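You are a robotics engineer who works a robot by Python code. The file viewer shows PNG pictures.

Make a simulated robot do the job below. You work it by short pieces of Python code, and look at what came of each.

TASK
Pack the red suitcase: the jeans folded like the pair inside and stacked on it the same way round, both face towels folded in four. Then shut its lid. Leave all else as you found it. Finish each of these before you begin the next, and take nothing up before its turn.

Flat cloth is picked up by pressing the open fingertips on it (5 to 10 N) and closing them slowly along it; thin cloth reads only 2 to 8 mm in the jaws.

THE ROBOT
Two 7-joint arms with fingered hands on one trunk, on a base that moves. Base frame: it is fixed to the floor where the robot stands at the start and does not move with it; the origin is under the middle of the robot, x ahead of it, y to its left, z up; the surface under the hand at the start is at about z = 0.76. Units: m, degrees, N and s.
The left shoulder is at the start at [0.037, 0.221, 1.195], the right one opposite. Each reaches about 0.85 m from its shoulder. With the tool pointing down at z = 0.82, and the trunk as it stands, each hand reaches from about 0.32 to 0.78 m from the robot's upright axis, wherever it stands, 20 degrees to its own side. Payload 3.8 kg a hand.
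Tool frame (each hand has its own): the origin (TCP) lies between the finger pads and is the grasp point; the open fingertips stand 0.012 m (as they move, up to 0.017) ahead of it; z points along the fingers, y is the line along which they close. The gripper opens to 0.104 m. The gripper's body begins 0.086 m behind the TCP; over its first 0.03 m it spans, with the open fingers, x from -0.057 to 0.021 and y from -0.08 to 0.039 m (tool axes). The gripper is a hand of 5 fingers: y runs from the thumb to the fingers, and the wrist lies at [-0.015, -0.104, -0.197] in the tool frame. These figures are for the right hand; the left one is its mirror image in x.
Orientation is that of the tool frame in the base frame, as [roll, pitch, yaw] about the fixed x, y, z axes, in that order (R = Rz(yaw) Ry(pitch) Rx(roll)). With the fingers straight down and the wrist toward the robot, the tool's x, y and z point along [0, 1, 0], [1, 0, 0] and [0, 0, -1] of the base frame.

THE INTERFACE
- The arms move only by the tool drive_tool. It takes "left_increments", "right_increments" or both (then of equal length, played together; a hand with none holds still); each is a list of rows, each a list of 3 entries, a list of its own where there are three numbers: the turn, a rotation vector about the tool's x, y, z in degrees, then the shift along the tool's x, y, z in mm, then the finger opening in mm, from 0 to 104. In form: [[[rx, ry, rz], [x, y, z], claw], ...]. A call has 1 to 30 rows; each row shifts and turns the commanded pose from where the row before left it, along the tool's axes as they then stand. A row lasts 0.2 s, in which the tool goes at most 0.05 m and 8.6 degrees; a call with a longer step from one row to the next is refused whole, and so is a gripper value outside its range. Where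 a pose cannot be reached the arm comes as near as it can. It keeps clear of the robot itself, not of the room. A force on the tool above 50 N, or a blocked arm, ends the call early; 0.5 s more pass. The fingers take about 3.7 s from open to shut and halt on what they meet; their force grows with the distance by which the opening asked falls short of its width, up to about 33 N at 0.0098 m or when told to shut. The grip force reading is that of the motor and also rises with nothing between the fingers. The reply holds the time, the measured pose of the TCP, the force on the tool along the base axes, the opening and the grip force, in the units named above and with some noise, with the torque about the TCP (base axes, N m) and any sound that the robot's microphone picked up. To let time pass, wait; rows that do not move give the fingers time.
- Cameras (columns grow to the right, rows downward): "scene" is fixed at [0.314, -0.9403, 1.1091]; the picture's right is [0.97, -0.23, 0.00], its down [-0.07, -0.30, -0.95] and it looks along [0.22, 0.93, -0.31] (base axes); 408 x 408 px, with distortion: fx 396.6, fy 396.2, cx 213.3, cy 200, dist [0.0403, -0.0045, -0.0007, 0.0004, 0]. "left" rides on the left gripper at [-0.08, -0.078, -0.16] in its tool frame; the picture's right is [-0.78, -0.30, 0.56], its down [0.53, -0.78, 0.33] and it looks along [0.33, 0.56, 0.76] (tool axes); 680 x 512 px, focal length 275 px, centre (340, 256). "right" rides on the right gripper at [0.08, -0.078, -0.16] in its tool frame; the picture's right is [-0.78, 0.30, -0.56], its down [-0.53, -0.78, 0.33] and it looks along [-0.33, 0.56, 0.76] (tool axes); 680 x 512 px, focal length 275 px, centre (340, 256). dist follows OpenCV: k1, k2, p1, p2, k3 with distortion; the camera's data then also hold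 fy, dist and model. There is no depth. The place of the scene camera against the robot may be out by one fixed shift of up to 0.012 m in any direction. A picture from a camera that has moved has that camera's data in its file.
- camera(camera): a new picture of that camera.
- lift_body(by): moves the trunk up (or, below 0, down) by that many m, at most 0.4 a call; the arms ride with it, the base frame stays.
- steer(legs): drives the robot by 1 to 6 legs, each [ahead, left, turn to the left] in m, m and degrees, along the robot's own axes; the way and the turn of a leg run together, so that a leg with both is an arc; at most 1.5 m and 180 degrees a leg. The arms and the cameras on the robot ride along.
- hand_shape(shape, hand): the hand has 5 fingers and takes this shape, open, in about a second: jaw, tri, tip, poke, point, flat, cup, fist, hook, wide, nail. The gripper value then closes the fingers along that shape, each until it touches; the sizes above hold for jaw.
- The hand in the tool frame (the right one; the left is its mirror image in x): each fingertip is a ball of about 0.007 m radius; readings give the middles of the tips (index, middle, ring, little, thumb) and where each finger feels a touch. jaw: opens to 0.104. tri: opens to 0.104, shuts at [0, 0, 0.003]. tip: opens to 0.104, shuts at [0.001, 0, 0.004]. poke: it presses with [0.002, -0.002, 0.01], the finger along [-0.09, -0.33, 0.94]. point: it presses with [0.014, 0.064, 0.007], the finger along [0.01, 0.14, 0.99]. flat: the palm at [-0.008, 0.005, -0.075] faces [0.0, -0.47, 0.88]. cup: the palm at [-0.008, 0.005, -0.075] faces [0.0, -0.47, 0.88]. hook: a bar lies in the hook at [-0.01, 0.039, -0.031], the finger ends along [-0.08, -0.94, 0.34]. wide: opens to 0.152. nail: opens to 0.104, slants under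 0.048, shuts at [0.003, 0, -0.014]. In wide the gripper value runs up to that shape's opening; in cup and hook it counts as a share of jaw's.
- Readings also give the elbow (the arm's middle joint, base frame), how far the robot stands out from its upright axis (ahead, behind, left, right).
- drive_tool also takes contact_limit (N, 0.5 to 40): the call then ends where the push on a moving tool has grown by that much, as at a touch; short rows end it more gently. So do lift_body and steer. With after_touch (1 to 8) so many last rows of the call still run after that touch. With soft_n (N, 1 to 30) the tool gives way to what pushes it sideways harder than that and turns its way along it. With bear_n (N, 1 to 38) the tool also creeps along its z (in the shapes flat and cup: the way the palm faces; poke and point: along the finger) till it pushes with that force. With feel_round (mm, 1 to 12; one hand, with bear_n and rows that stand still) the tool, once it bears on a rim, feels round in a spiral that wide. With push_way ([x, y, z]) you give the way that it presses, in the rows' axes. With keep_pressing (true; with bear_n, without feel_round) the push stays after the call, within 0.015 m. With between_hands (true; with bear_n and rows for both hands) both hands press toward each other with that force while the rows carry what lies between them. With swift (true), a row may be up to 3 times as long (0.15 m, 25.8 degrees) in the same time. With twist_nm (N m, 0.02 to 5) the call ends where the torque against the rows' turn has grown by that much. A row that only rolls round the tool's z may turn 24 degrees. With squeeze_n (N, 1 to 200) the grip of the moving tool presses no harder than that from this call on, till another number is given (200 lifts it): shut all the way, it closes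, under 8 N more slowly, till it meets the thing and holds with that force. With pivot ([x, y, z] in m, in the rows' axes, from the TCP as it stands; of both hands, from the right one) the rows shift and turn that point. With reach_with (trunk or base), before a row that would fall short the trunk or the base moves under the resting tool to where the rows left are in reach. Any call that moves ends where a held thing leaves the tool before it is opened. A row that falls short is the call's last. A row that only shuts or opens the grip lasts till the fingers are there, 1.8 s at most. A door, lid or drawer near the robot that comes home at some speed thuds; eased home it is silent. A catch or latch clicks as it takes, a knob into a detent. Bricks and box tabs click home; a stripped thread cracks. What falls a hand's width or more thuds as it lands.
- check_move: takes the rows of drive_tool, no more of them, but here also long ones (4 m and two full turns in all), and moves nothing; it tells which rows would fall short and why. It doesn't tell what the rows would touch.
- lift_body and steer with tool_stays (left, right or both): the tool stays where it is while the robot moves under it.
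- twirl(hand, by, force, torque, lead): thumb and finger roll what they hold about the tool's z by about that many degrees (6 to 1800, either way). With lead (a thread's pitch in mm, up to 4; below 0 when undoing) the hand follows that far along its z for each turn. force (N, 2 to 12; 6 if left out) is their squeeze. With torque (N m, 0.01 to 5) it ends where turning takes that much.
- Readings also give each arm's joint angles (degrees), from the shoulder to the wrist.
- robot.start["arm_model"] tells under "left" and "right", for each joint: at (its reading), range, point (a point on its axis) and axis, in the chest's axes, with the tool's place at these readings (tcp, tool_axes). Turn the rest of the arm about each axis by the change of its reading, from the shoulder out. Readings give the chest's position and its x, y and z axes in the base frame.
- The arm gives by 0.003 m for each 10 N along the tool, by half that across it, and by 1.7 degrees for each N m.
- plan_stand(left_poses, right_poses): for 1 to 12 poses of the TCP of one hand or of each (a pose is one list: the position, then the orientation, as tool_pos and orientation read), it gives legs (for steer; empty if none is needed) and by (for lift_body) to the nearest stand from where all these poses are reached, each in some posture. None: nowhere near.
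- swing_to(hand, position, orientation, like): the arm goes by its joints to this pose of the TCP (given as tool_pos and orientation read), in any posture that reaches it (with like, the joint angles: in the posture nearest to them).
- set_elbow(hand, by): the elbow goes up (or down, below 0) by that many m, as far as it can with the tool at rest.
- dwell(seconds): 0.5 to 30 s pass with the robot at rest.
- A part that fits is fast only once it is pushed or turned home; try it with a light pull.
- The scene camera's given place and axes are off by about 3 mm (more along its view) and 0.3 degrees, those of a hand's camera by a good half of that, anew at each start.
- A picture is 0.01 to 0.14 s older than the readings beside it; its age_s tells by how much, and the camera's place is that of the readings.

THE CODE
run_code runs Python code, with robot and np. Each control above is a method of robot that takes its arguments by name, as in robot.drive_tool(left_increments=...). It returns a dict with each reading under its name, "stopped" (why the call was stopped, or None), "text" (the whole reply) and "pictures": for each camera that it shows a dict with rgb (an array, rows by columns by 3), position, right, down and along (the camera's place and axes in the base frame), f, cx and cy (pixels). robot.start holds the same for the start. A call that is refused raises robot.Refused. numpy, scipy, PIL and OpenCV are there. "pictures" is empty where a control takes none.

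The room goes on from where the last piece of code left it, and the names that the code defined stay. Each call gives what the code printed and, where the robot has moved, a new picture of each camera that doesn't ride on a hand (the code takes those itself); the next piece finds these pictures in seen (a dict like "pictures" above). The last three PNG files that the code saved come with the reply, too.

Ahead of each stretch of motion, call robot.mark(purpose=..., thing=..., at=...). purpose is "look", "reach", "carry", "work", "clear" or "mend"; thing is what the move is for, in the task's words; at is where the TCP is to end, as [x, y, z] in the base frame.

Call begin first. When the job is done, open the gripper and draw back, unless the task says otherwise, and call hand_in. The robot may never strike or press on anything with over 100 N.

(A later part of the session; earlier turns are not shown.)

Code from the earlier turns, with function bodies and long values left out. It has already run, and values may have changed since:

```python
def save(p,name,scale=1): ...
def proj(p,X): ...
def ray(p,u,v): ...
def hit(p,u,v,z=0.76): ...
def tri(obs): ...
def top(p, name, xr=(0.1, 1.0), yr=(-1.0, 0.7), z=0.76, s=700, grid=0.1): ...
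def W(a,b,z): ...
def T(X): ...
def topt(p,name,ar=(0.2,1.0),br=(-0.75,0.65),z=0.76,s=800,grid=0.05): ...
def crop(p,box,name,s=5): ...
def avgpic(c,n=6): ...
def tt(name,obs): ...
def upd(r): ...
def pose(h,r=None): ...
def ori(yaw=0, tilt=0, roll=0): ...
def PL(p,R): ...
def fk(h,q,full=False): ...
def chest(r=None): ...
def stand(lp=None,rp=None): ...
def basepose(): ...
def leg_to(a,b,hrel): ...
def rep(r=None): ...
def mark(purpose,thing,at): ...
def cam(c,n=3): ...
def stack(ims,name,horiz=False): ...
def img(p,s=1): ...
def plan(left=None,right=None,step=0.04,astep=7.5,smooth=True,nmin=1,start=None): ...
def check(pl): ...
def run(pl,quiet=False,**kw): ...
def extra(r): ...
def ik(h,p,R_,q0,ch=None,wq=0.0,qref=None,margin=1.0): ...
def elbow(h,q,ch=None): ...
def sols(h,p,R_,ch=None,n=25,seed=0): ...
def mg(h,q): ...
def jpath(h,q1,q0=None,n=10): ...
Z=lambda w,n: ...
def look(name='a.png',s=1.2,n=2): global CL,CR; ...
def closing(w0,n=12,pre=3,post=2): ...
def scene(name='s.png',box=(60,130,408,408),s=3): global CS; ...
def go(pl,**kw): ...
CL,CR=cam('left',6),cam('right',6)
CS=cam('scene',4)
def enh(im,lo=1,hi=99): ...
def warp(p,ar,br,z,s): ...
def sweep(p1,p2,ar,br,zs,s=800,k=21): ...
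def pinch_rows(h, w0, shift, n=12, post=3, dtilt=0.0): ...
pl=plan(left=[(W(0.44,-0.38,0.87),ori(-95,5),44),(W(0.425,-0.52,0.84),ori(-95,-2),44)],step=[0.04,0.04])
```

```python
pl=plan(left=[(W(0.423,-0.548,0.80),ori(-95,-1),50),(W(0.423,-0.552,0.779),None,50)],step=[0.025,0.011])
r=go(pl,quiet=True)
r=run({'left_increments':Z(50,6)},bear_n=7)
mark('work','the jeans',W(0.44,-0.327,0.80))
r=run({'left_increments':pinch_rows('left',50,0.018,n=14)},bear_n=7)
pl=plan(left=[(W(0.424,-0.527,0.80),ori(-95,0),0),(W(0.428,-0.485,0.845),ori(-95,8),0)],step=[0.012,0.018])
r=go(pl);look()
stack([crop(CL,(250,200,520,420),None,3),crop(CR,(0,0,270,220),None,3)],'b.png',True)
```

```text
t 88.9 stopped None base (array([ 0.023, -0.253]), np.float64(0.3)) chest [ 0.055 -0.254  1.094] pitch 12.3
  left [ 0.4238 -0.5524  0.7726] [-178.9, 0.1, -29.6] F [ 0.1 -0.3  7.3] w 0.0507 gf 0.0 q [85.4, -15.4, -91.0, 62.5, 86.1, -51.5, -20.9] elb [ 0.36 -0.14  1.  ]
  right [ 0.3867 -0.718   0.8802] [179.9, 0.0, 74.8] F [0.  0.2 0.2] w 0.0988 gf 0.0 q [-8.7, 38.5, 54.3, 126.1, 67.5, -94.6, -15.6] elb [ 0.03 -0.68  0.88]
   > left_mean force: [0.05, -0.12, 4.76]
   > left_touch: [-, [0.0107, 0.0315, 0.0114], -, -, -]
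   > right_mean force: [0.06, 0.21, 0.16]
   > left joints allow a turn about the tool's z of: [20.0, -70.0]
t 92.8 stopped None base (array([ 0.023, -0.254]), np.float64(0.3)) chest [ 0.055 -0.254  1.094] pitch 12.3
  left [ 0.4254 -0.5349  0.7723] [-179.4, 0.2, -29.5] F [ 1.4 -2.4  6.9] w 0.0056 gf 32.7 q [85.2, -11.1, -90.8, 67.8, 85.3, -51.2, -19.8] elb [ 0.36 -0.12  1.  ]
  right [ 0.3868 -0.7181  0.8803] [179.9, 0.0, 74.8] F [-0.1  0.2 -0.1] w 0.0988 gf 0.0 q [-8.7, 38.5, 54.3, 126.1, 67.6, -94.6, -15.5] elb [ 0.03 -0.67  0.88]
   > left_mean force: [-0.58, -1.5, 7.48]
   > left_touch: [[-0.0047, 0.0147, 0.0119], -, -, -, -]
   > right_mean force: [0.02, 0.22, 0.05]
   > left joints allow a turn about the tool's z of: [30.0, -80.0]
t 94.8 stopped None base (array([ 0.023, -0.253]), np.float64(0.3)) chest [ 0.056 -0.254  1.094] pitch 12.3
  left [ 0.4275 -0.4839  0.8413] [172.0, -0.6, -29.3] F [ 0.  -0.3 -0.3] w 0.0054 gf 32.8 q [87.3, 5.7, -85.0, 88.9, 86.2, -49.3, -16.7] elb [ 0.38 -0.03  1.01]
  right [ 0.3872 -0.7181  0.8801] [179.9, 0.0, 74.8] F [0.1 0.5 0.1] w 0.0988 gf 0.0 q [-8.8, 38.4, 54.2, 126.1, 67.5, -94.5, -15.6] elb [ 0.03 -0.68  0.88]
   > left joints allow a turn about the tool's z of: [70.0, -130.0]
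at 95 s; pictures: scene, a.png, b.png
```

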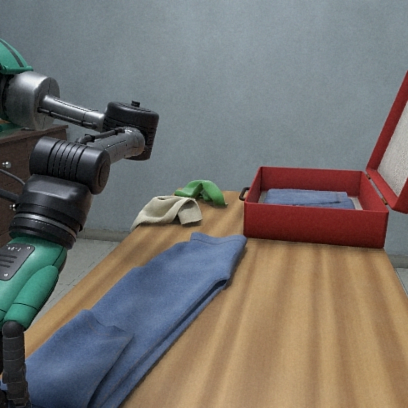

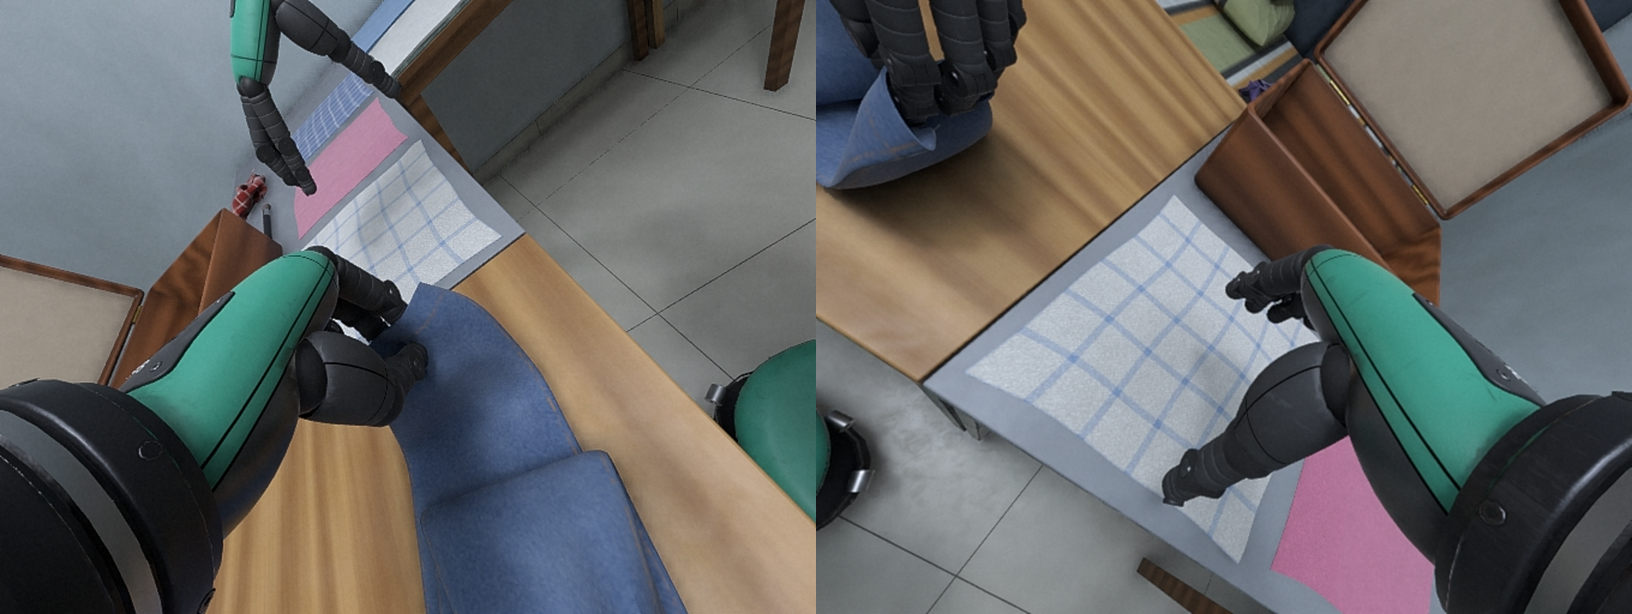

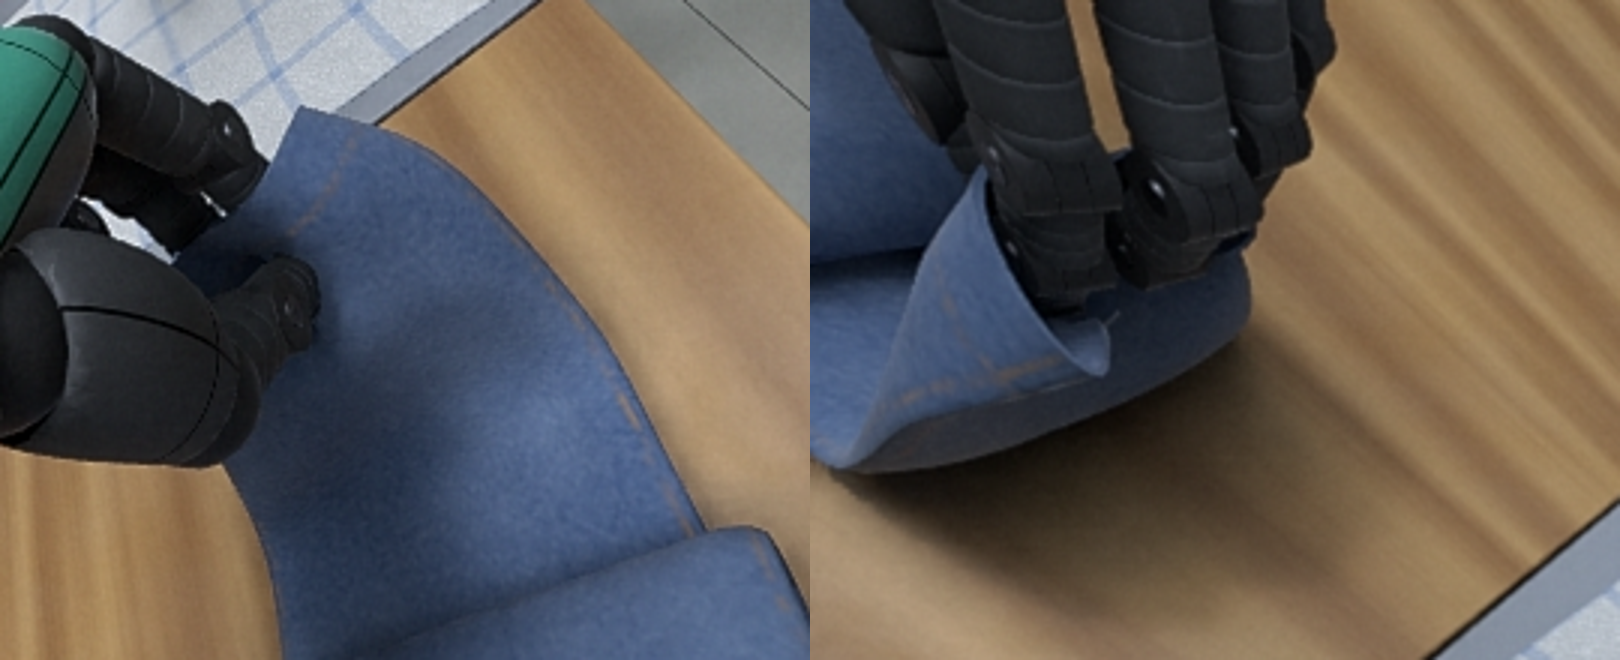

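```python
print(T(hit(CL,250+430/3,200+515/3,0.774)),T(hit(CL,250+775/3-0,200+535/3,0.774)),T(hit(CL,422/1.2,515/1.2,0.774)))
pl=plan(left=[(W(0.433,-0.425,0.858),ori(-95,20),0),(W(0.438,-0.37,0.838),ori(-95,34),0),(W(0.441,-0.338,0.801),ori(-95,42),0)],step=[0.025,0.02,0.014])
r=go(pl);look();scene(box=(0,200,300,408),s=4)
```

```text
[ 0.4415203  -0.45466797  0.774     ] [ 0.37117607 -0.41523561  0.774     ] [ 0.49437075 -0.43290273  0.774     ]
t 97.2 stopped None base (array([ 0.023, -0.253]), np.float64(0.3)) chest [ 0.056 -0.254  1.094] pitch 12.3
  left [ 0.4415 -0.3379  0.8014] [138.3, 0.1, -29.3] F [-0.3 -0.5 -0.4] w 0.0053 gf 33.3 q [50.0, 36.3, -60.8, 100.7, 122.3, -42.9, -76.5] elb [0.26 0.12 0.9 ]
  right [ 0.3871 -0.7181  0.8802] [179.9, 0.0, 74.8] F [ 0.   0.1 -0.1] w 0.0988 gf 0.1 q [-8.7, 38.5, 54.4, 126.1, 67.6, -94.6, -15.5] elb [ 0.03 -0.68  0.88]
   > left joints allow a turn about the tool's z of: [140.0, -30.0]
at 97 s; pictures: scene, a.png, s.png
```

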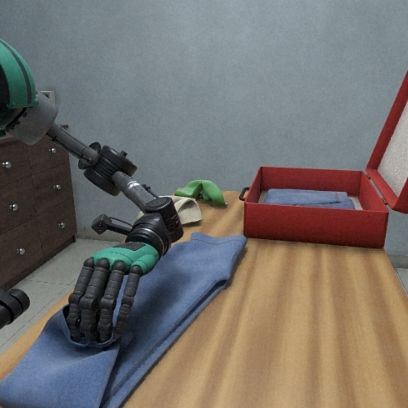

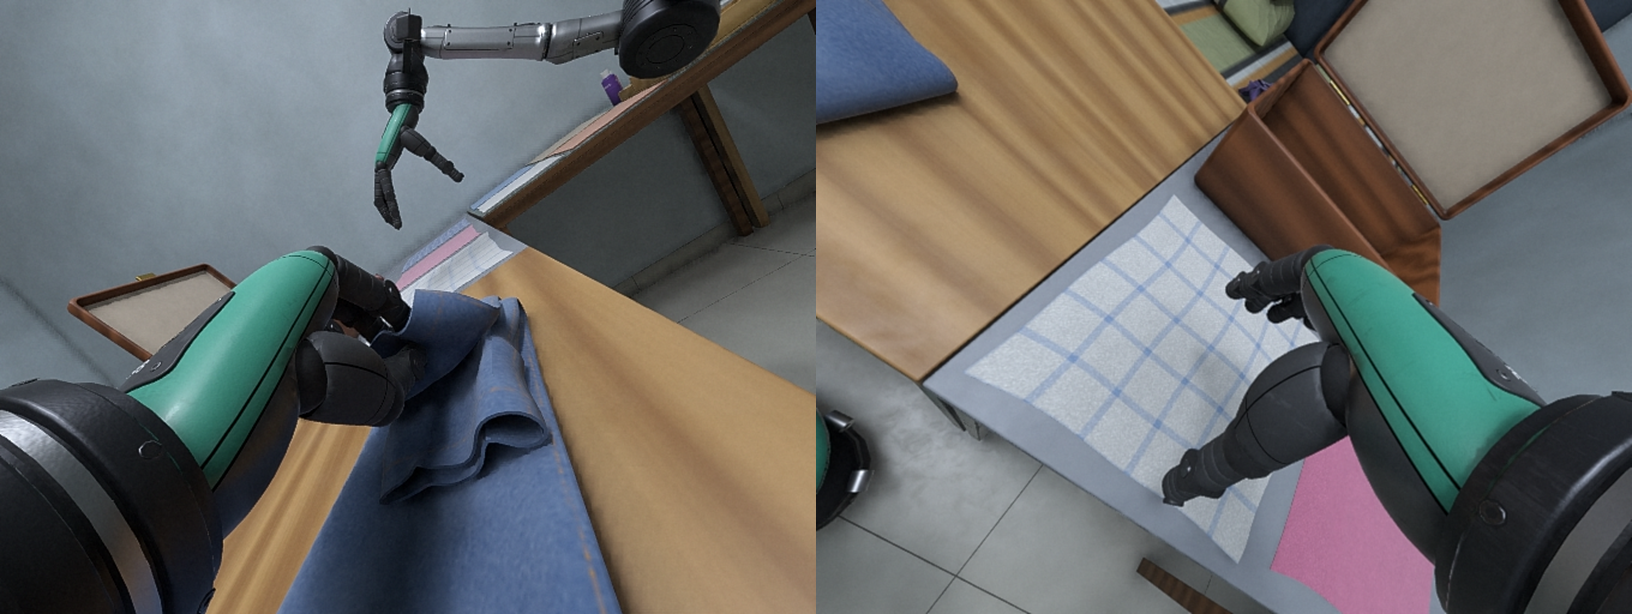

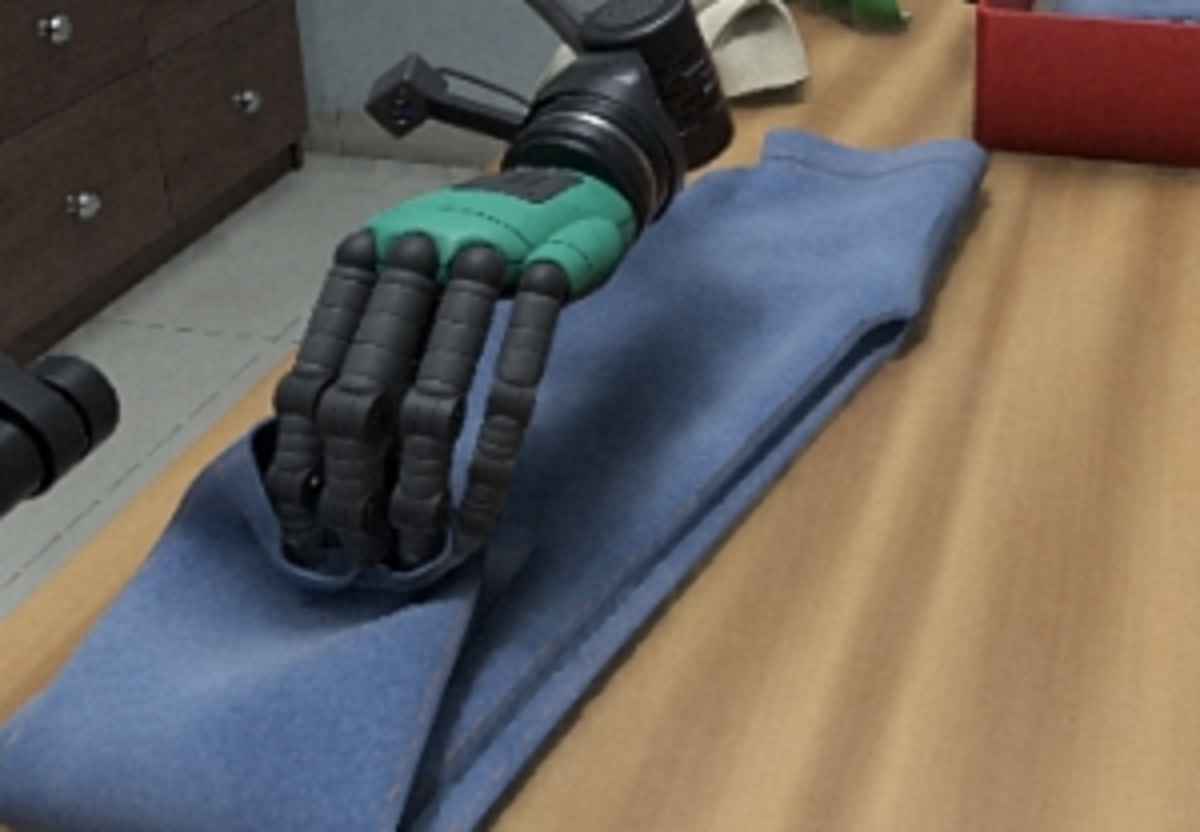

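```python
stack([enh(topt(c,None,ar=(0.32,0.62),br=(-0.55,0.12),z=z,s=1600)) for c,z in ((CR,0.77),(CS,0.77))],'b.png')
```

```text
at 97 s; pictures: b.png
```

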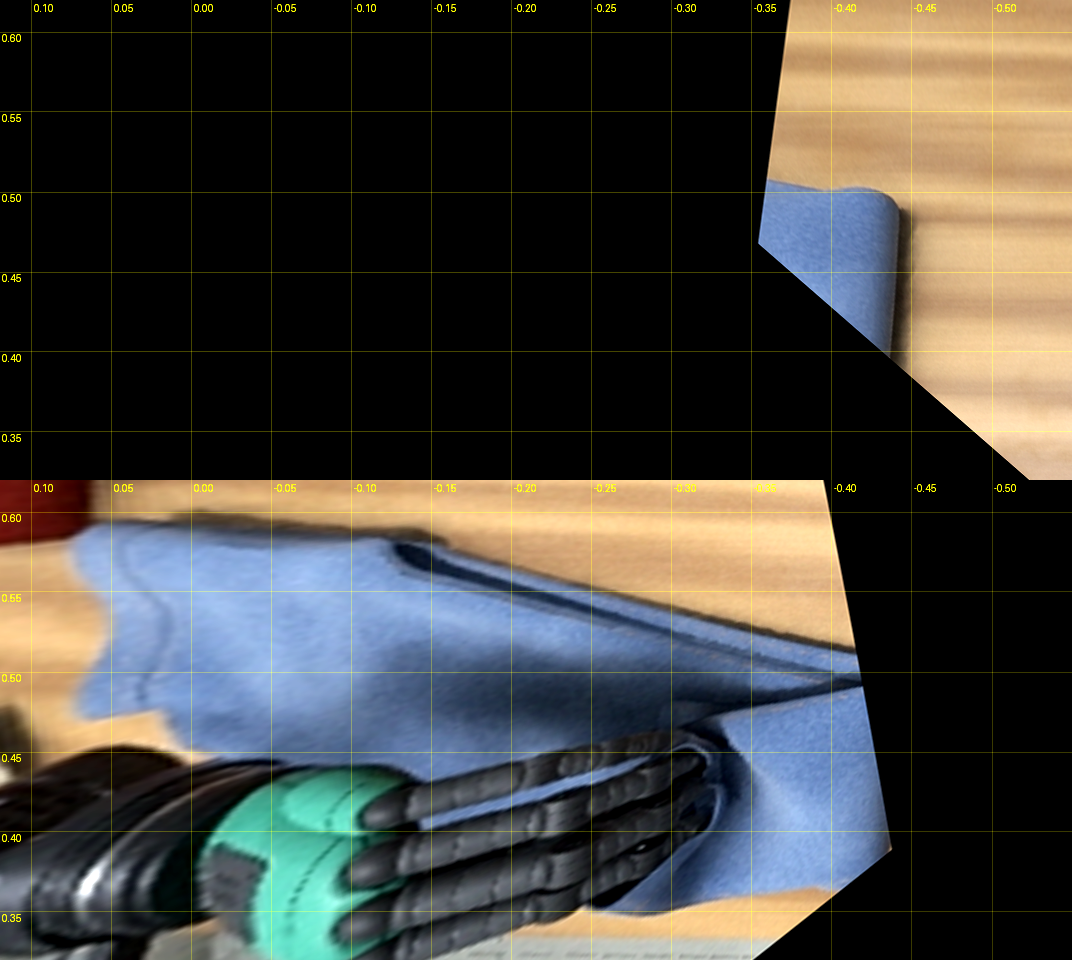

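```python
mark('clear','the jeans',W(0.45,-0.25,0.84))
pl=plan(left=[(W(0.449,-0.328,0.801),ori(-95,42),0),(W(0.449,-0.324,0.801),None,22),(W(0.452,-0.285,0.803),ori(-95,40),26),(W(0.455,-0.255,0.83),ori(-95,32),30)],step=[0.012,0.001,0.011,0.015])
r=go(pl);look();scene(box=(0,200,300,408),s=4)
```

```text
t 100.6 stopped None base (array([ 0.023, -0.253]), np.float64(0.3)) chest [ 0.056 -0.254  1.094] pitch 12.3
  left [ 0.4556 -0.255   0.8302] [147.7, 0.4, -29.7] F [-0.2  0.  -0.6] w 0.0298 gf 0.1 q [56.5, 48.4, -59.0, 106.4, 121.6, -50.4, -68.2] elb [0.25 0.17 0.94]
  right [ 0.387  -0.7182  0.8801] [179.9, 0.0, 74.8] F [ 0.   0.1 -0.1] w 0.0988 gf 0.0 q [-8.7, 38.5, 54.3, 126.1, 67.6, -94.6, -15.6] elb [ 0.03 -0.68  0.88]
   > left joints allow a turn about the tool's z of: [140.0, -30.0]
at 101 s; pictures: scene, a.png, s.png
```

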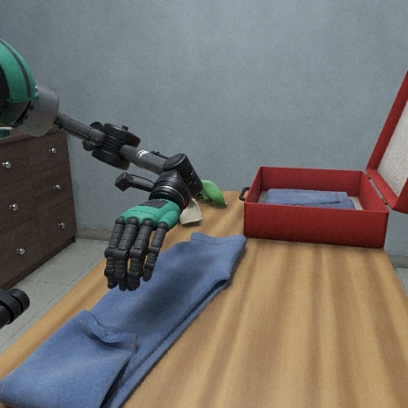

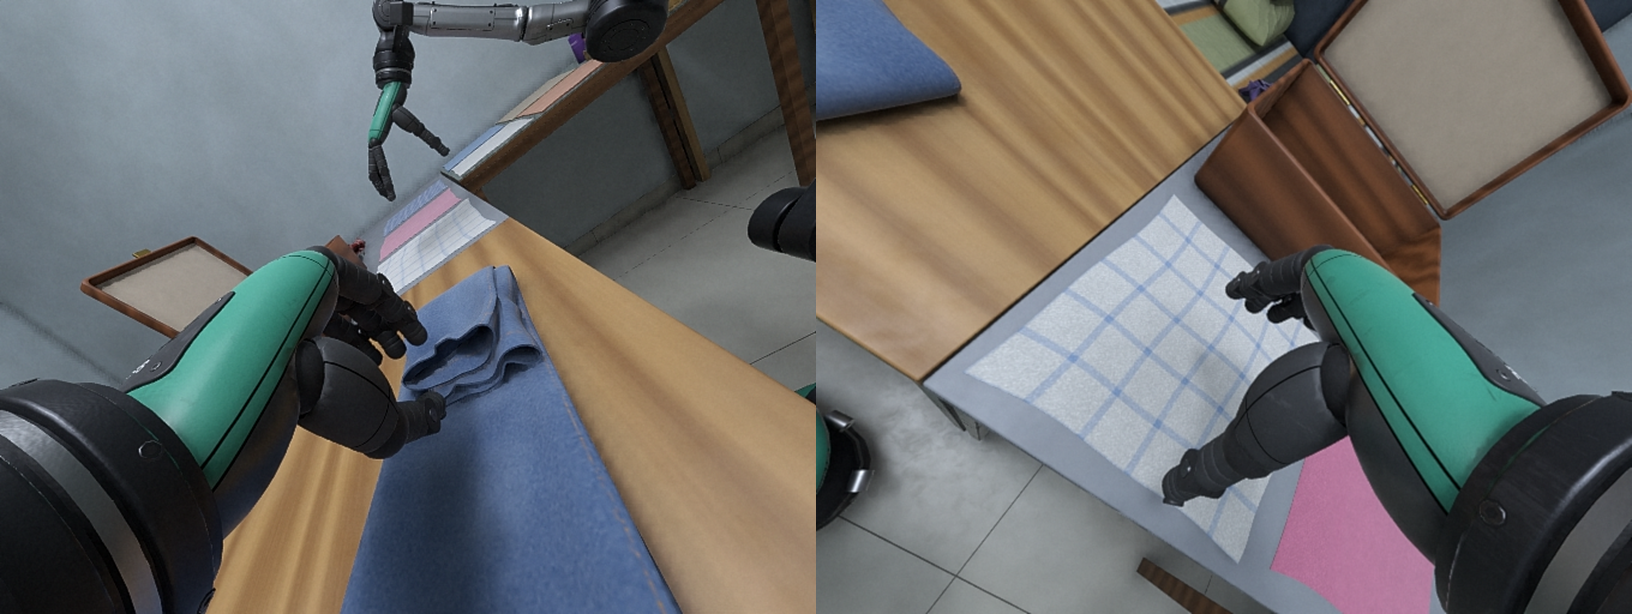

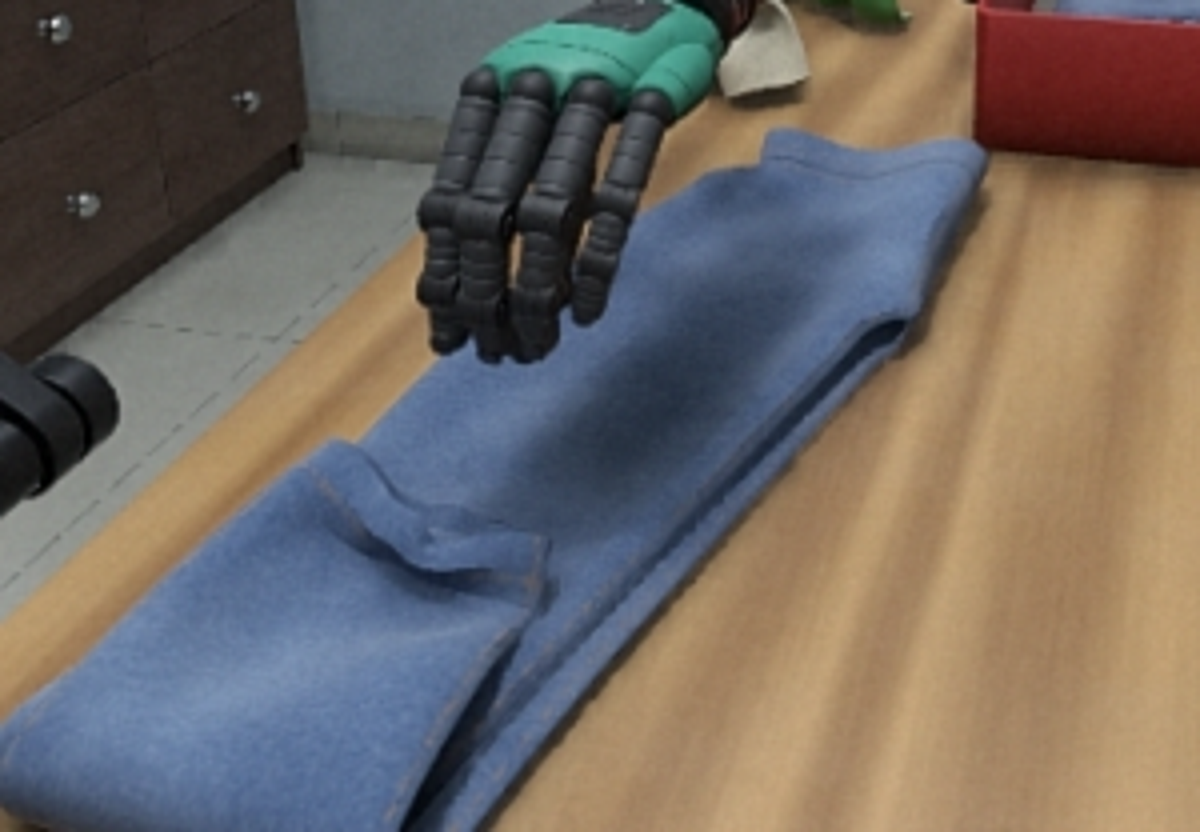

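```python
mark('reach','the jeans',W(0.525,0.03,0.775))
r=upd(robot.steer(legs=[leg_to(0.028,-0.155,0)]));rep();extra(r)
pl=plan(left=[(W(0.46,-0.05,0.93),ori(-75,10),50),(W(0.47,0.22,0.97),ori(-55,0),70)],right=[(W(0.45,-0.42,0.92),ori(40,0),85),(W(0.52,-0.03,0.875),ori(86,0),70)],step=0.045)
r=go(pl)
if r:
    look();scene()
    stack([enh(topt(c,None,ar=(0.35,0.65),br=(-0.45,0.15),z=z,s=1700)) for c,z in ((CL,0.768),(CR,0.765))],'b.png')
```

```text
t 102.4 stopped None base (array([ 0.034, -0.156]), np.float64(-0.7)) chest [ 0.062 -0.158  1.093] pitch 12.3
  left [ 0.4615 -0.1622  0.8302] [148.0, 0.4, -30.1] F [-0.  -0.2 -0.2] w 0.0298 gf 0.2 q [56.8, 48.3, -59.1, 106.5, 121.2, -50.5, -67.7] elb [0.26 0.26 0.94]
  right [ 0.3903 -0.624   0.88  ] [179.9, 0.0, 74.4] F [-0.1  0.3  0. ] w 0.0988 gf 0.1 q [-8.7, 38.5, 54.3, 126.1, 67.6, -94.6, -15.5] elb [ 0.04 -0.58  0.88]
t 105.7 stopped None base (array([ 0.034, -0.156]), np.float64(-0.7)) chest [ 0.062 -0.158  1.093] pitch 12.3
  left [0.4691 0.2209 0.9702] [-180.0, 0.1, 10.5] F [ 0.1 -0.2 -0.2] w 0.0718 gf 0.1 q [72.6, 97.8, -49.4, 107.7, 122.6, -72.2, -44.6] elb [0.1  0.36 1.11]
  right [ 0.5189 -0.0298  0.8751] [180.0, -0.2, 151.6] F [0.4 0.2 0. ] w 0.0703 gf 0.1 q [69.8, 5.2, -52.0, 86.4, 66.5, -82.9, -23.5] elb [ 0.36 -0.38  0.94]
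   > left joints allow a turn about the tool's z of: [60.0, -110.0]
   > right joints allow a turn about the tool's z of: [100.0, -70.0]
at 106 s; pictures: scene, a.png, s.png, b.png
```

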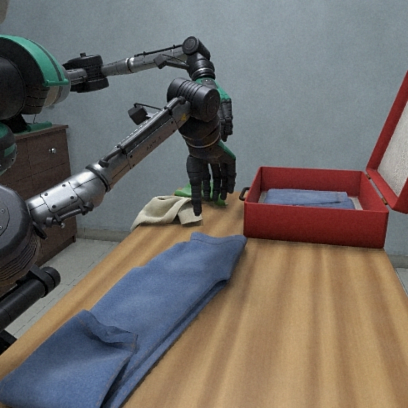

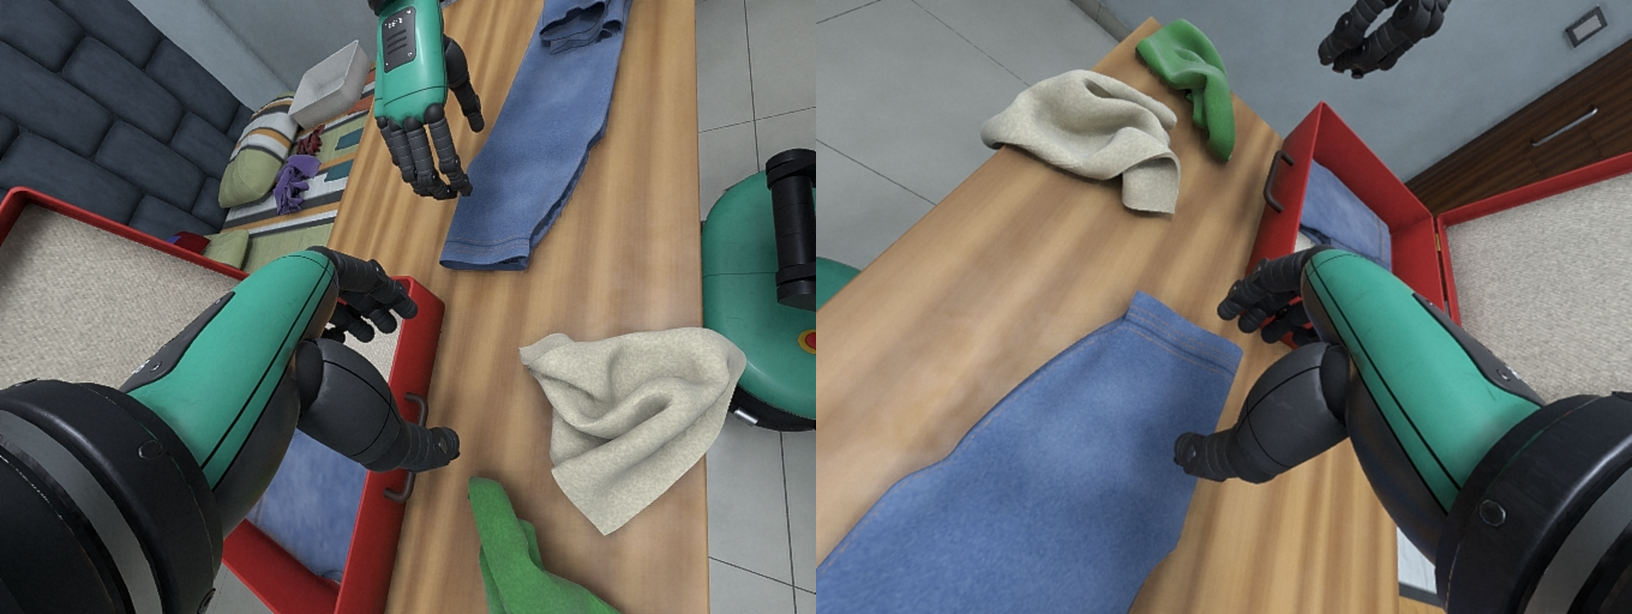

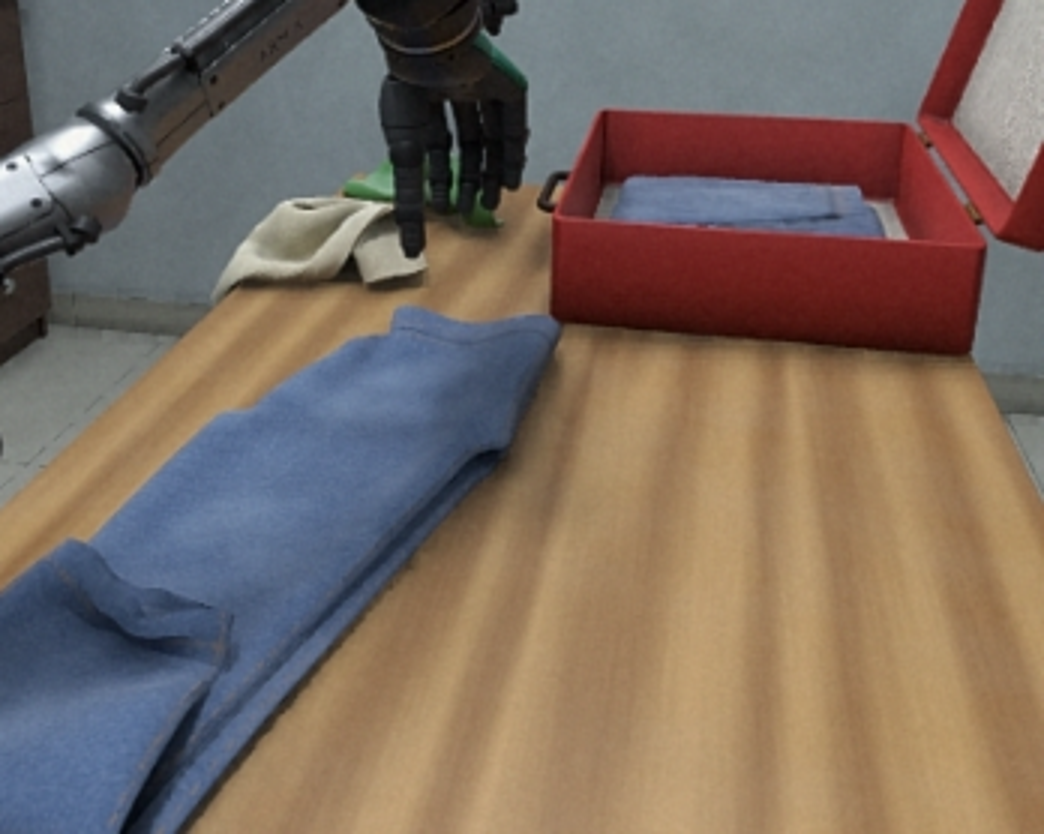

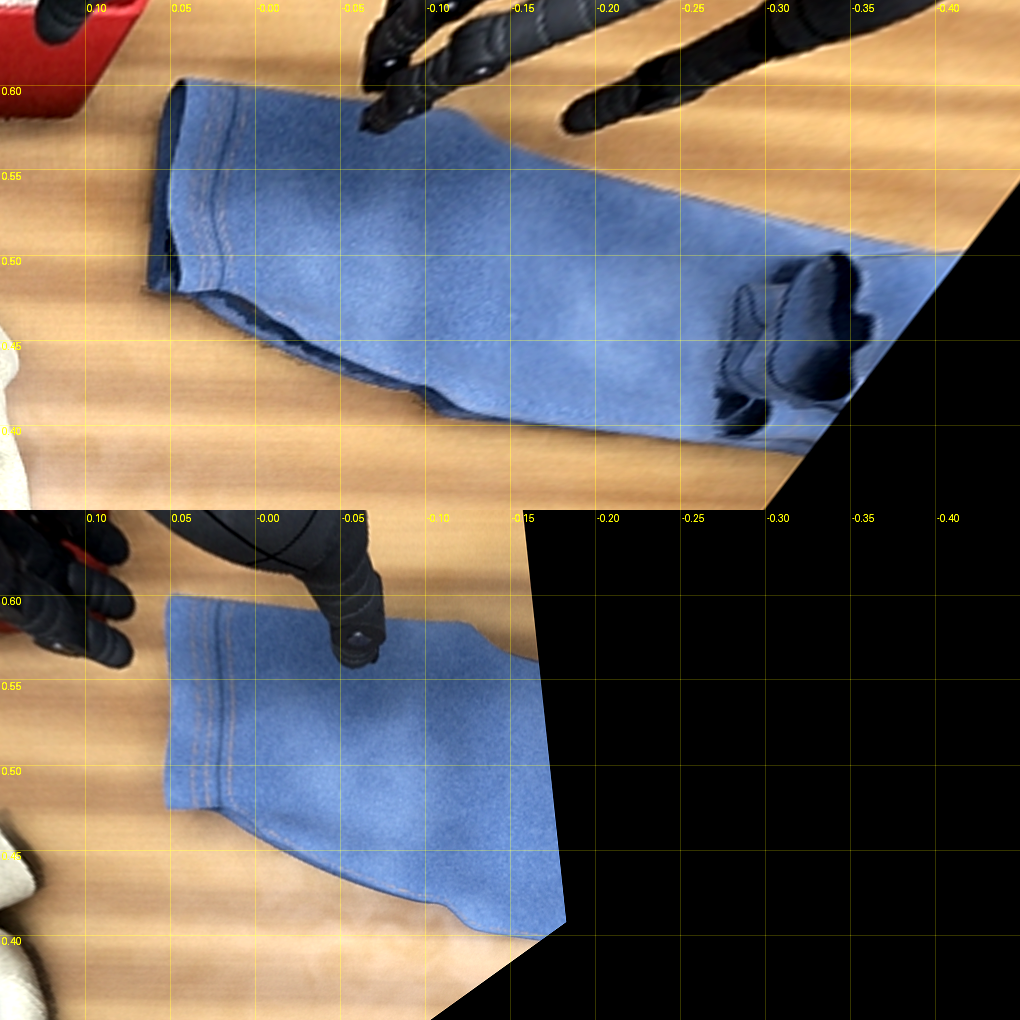

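```python
TW1=(CL,CR)
pl=plan(right=[(W(0.54,0.018,0.82),ori(86,-2),66),(W(0.542,0.027,0.779),None,66)],step=[0.025,0.012])
r=go(pl)
if r:
    r=run({'right_increments':Z(66,7)},bear_n=8);look()
    stack([crop(CL,(300,100,520,300),None,4),crop(CR,(180,200,420,420),None,4)],'b.png',True)
```

```text
t 107.7 stopped None base (array([ 0.034, -0.156]), np.float64(-0.7)) chest [ 0.062 -0.157  1.093] pitch 12.4
  left [0.4695 0.2208 0.9697] [-180.0, 0.1, 10.5] F [-0.2 -0.2 -0.3] w 0.0718 gf 0.2 q [72.6, 97.7, -49.3, 107.7, 122.5, -72.3, -44.4] elb [0.1  0.36 1.11]
  right [0.5432 0.0269 0.7788] [-177.8, 0.2, 151.4] F [0.  0.  0.3] w 0.0661 gf 0.1 q [75.7, -2.1, -69.8, 64.8, 72.7, -64.7, -28.9] elb [ 0.36 -0.34  0.96]
   > right joints allow a turn about the tool's z of: [110.0, -30.0]
t 109.4 stopped None base (array([ 0.034, -0.156]), np.float64(-0.7)) chest [ 0.062 -0.157  1.093] pitch 12.3
  left [0.4689 0.2209 0.9699] [-180.0, 0.1, 10.5] F [-0.1 -0.3 -0.2] w 0.0718 gf 0.1 q [72.6, 97.6, -49.3, 107.7, 122.4, -72.3, -44.4] elb [0.1  0.36 1.11]
  right [0.543  0.0275 0.7672] [-177.7, 0.3, 151.4] F [-0.1  0.5  8. ] w 0.0655 gf 0.1 q [74.7, -2.7, -70.1, 63.4, 72.2, -63.7, -29.9] elb [ 0.36 -0.34  0.96]
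   > left_mean force: [-0.21, -0.2, -0.28]
   > right_mean force: [0.27, 0.45, 3.67]
   > right_touch: [[0.0095, 0.0425, 0.012], [-0.0064, 0.0401, 0.0121], -, -, -]
   > right joints allow a turn about the tool's z of: [110.0, -30.0]
at 109 s; pictures: scene, a.png, b.png
```

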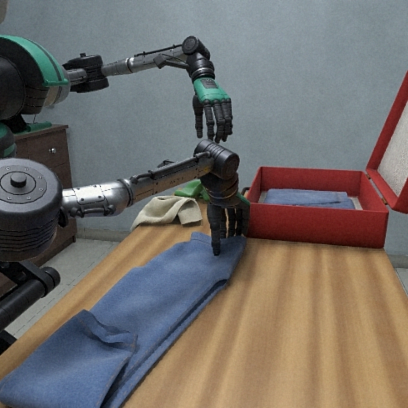

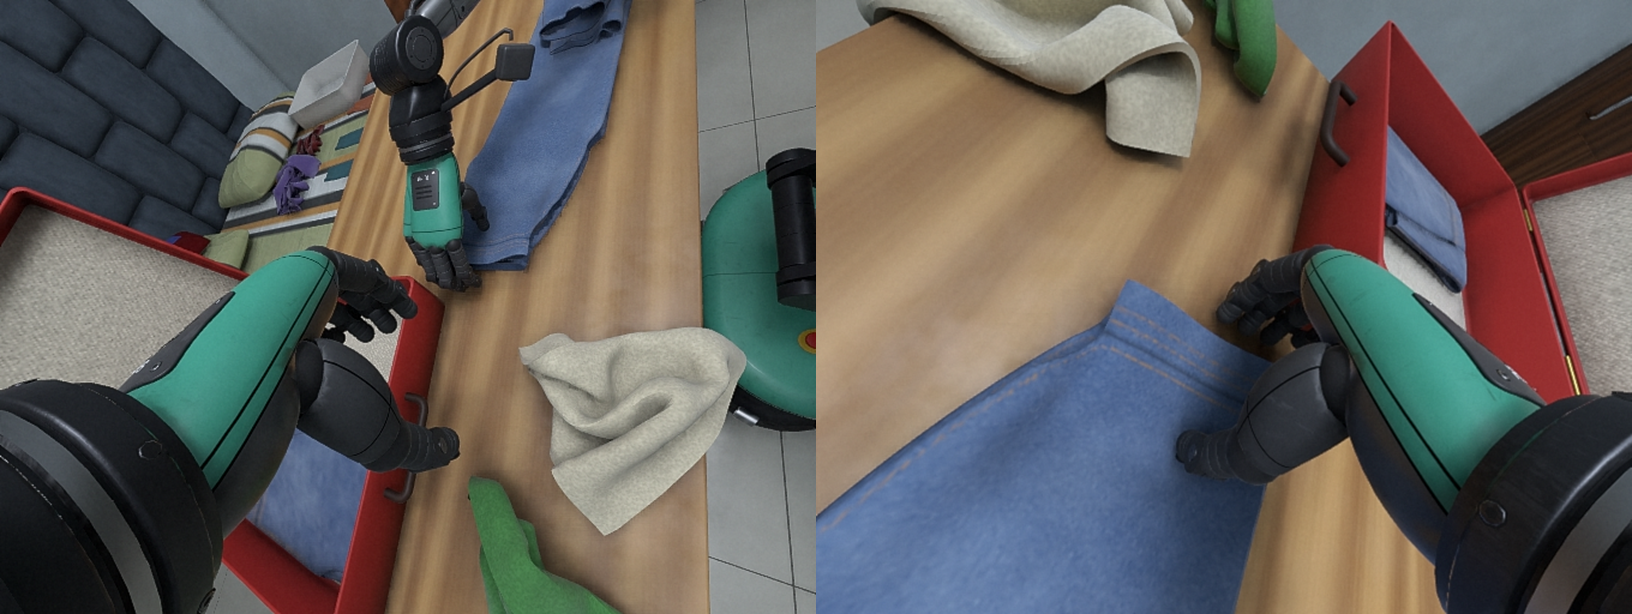

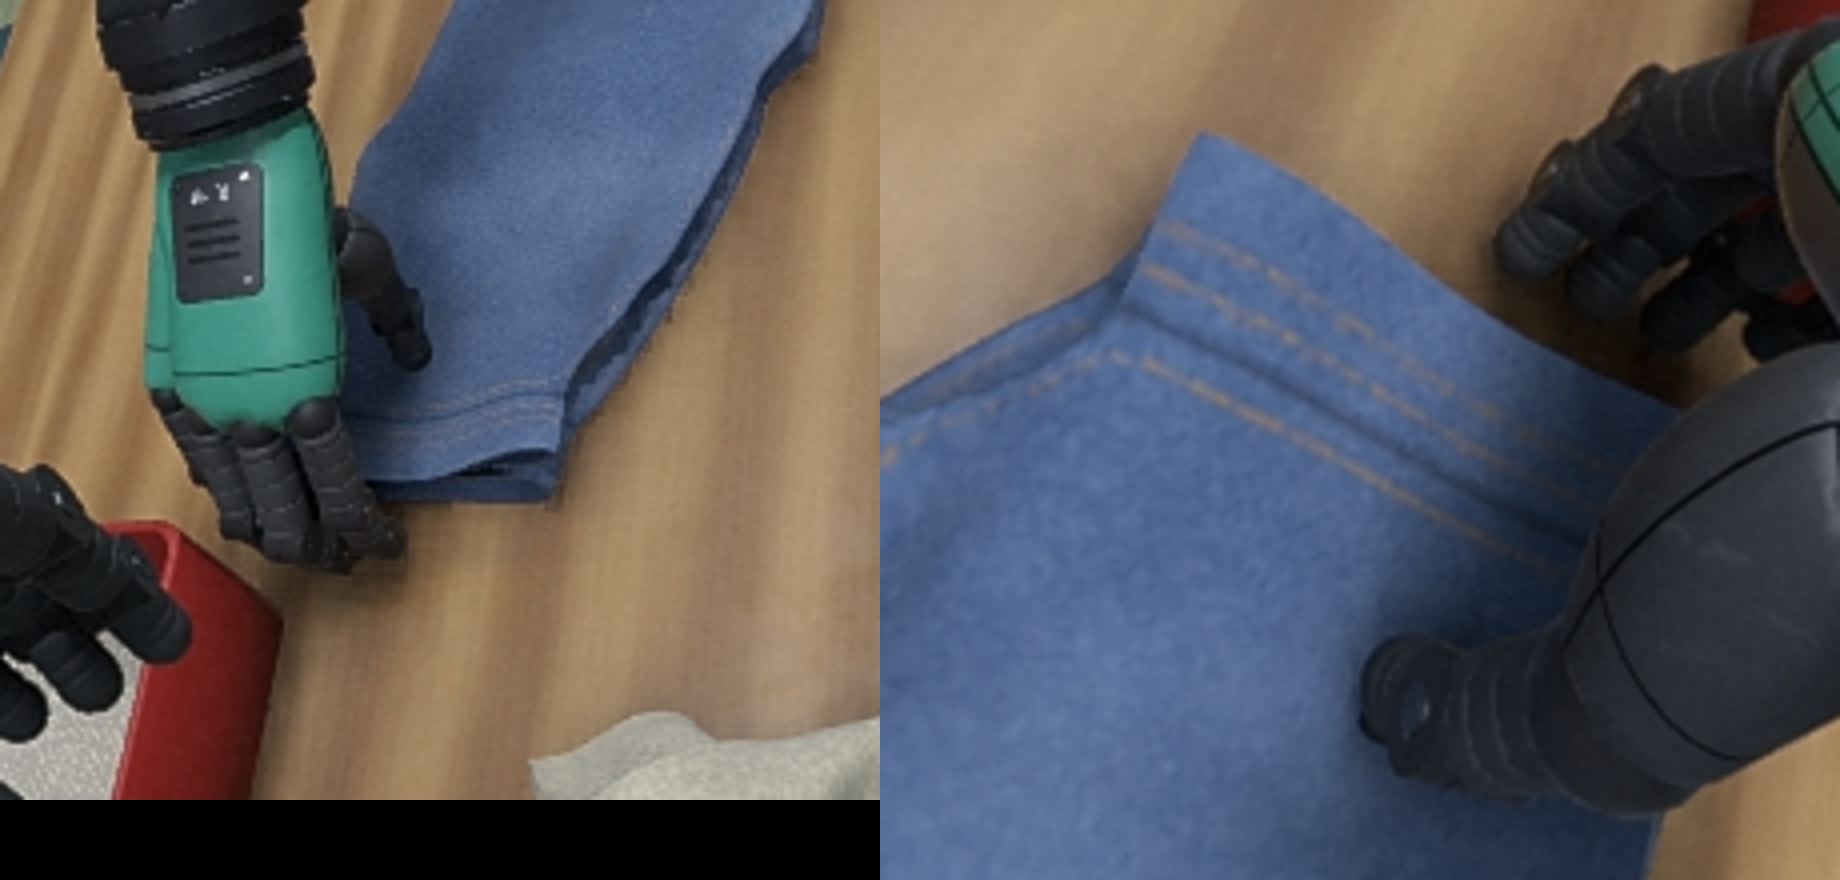

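```python
mark('work','the jeans',W(0.50,-0.37,0.80))
rows=pinch_rows('right',66,0.03,n=20,post=3)
r=run({'right_increments':rows[:11]},bear_n=8);look()
i1=[crop(CL,(300,120,500,280),None,4),crop(CR,(230,220,430,380),None,4)]
stack(i1,'b.png',True)
```

```text
t 112.1 stopped None base (array([ 0.034, -0.156]), np.float64(-0.7)) chest [ 0.061 -0.157  1.093] pitch 12.3
  left [0.4687 0.2213 0.9701] [-180.0, 0.1, 10.5] F [ 0.  -0.1  0. ] w 0.0718 gf 0.0 q [72.6, 97.7, -49.3, 107.7, 122.4, -72.3, -44.4] elb [0.1  0.36 1.11]
  right [0.5416 0.0132 0.7677] [-178.1, 0.4, 151.5] F [ 0.1  4.  11.7] w 0.029 gf 0.1 q [73.8, 0.6, -69.6, 67.3, 72.3, -64.0, -29.7] elb [ 0.36 -0.36  0.95]
   > right joints allow a turn about the tool's z of: [120.0, -40.0]
at 113 s; pictures: scene, a.png, b.png
```

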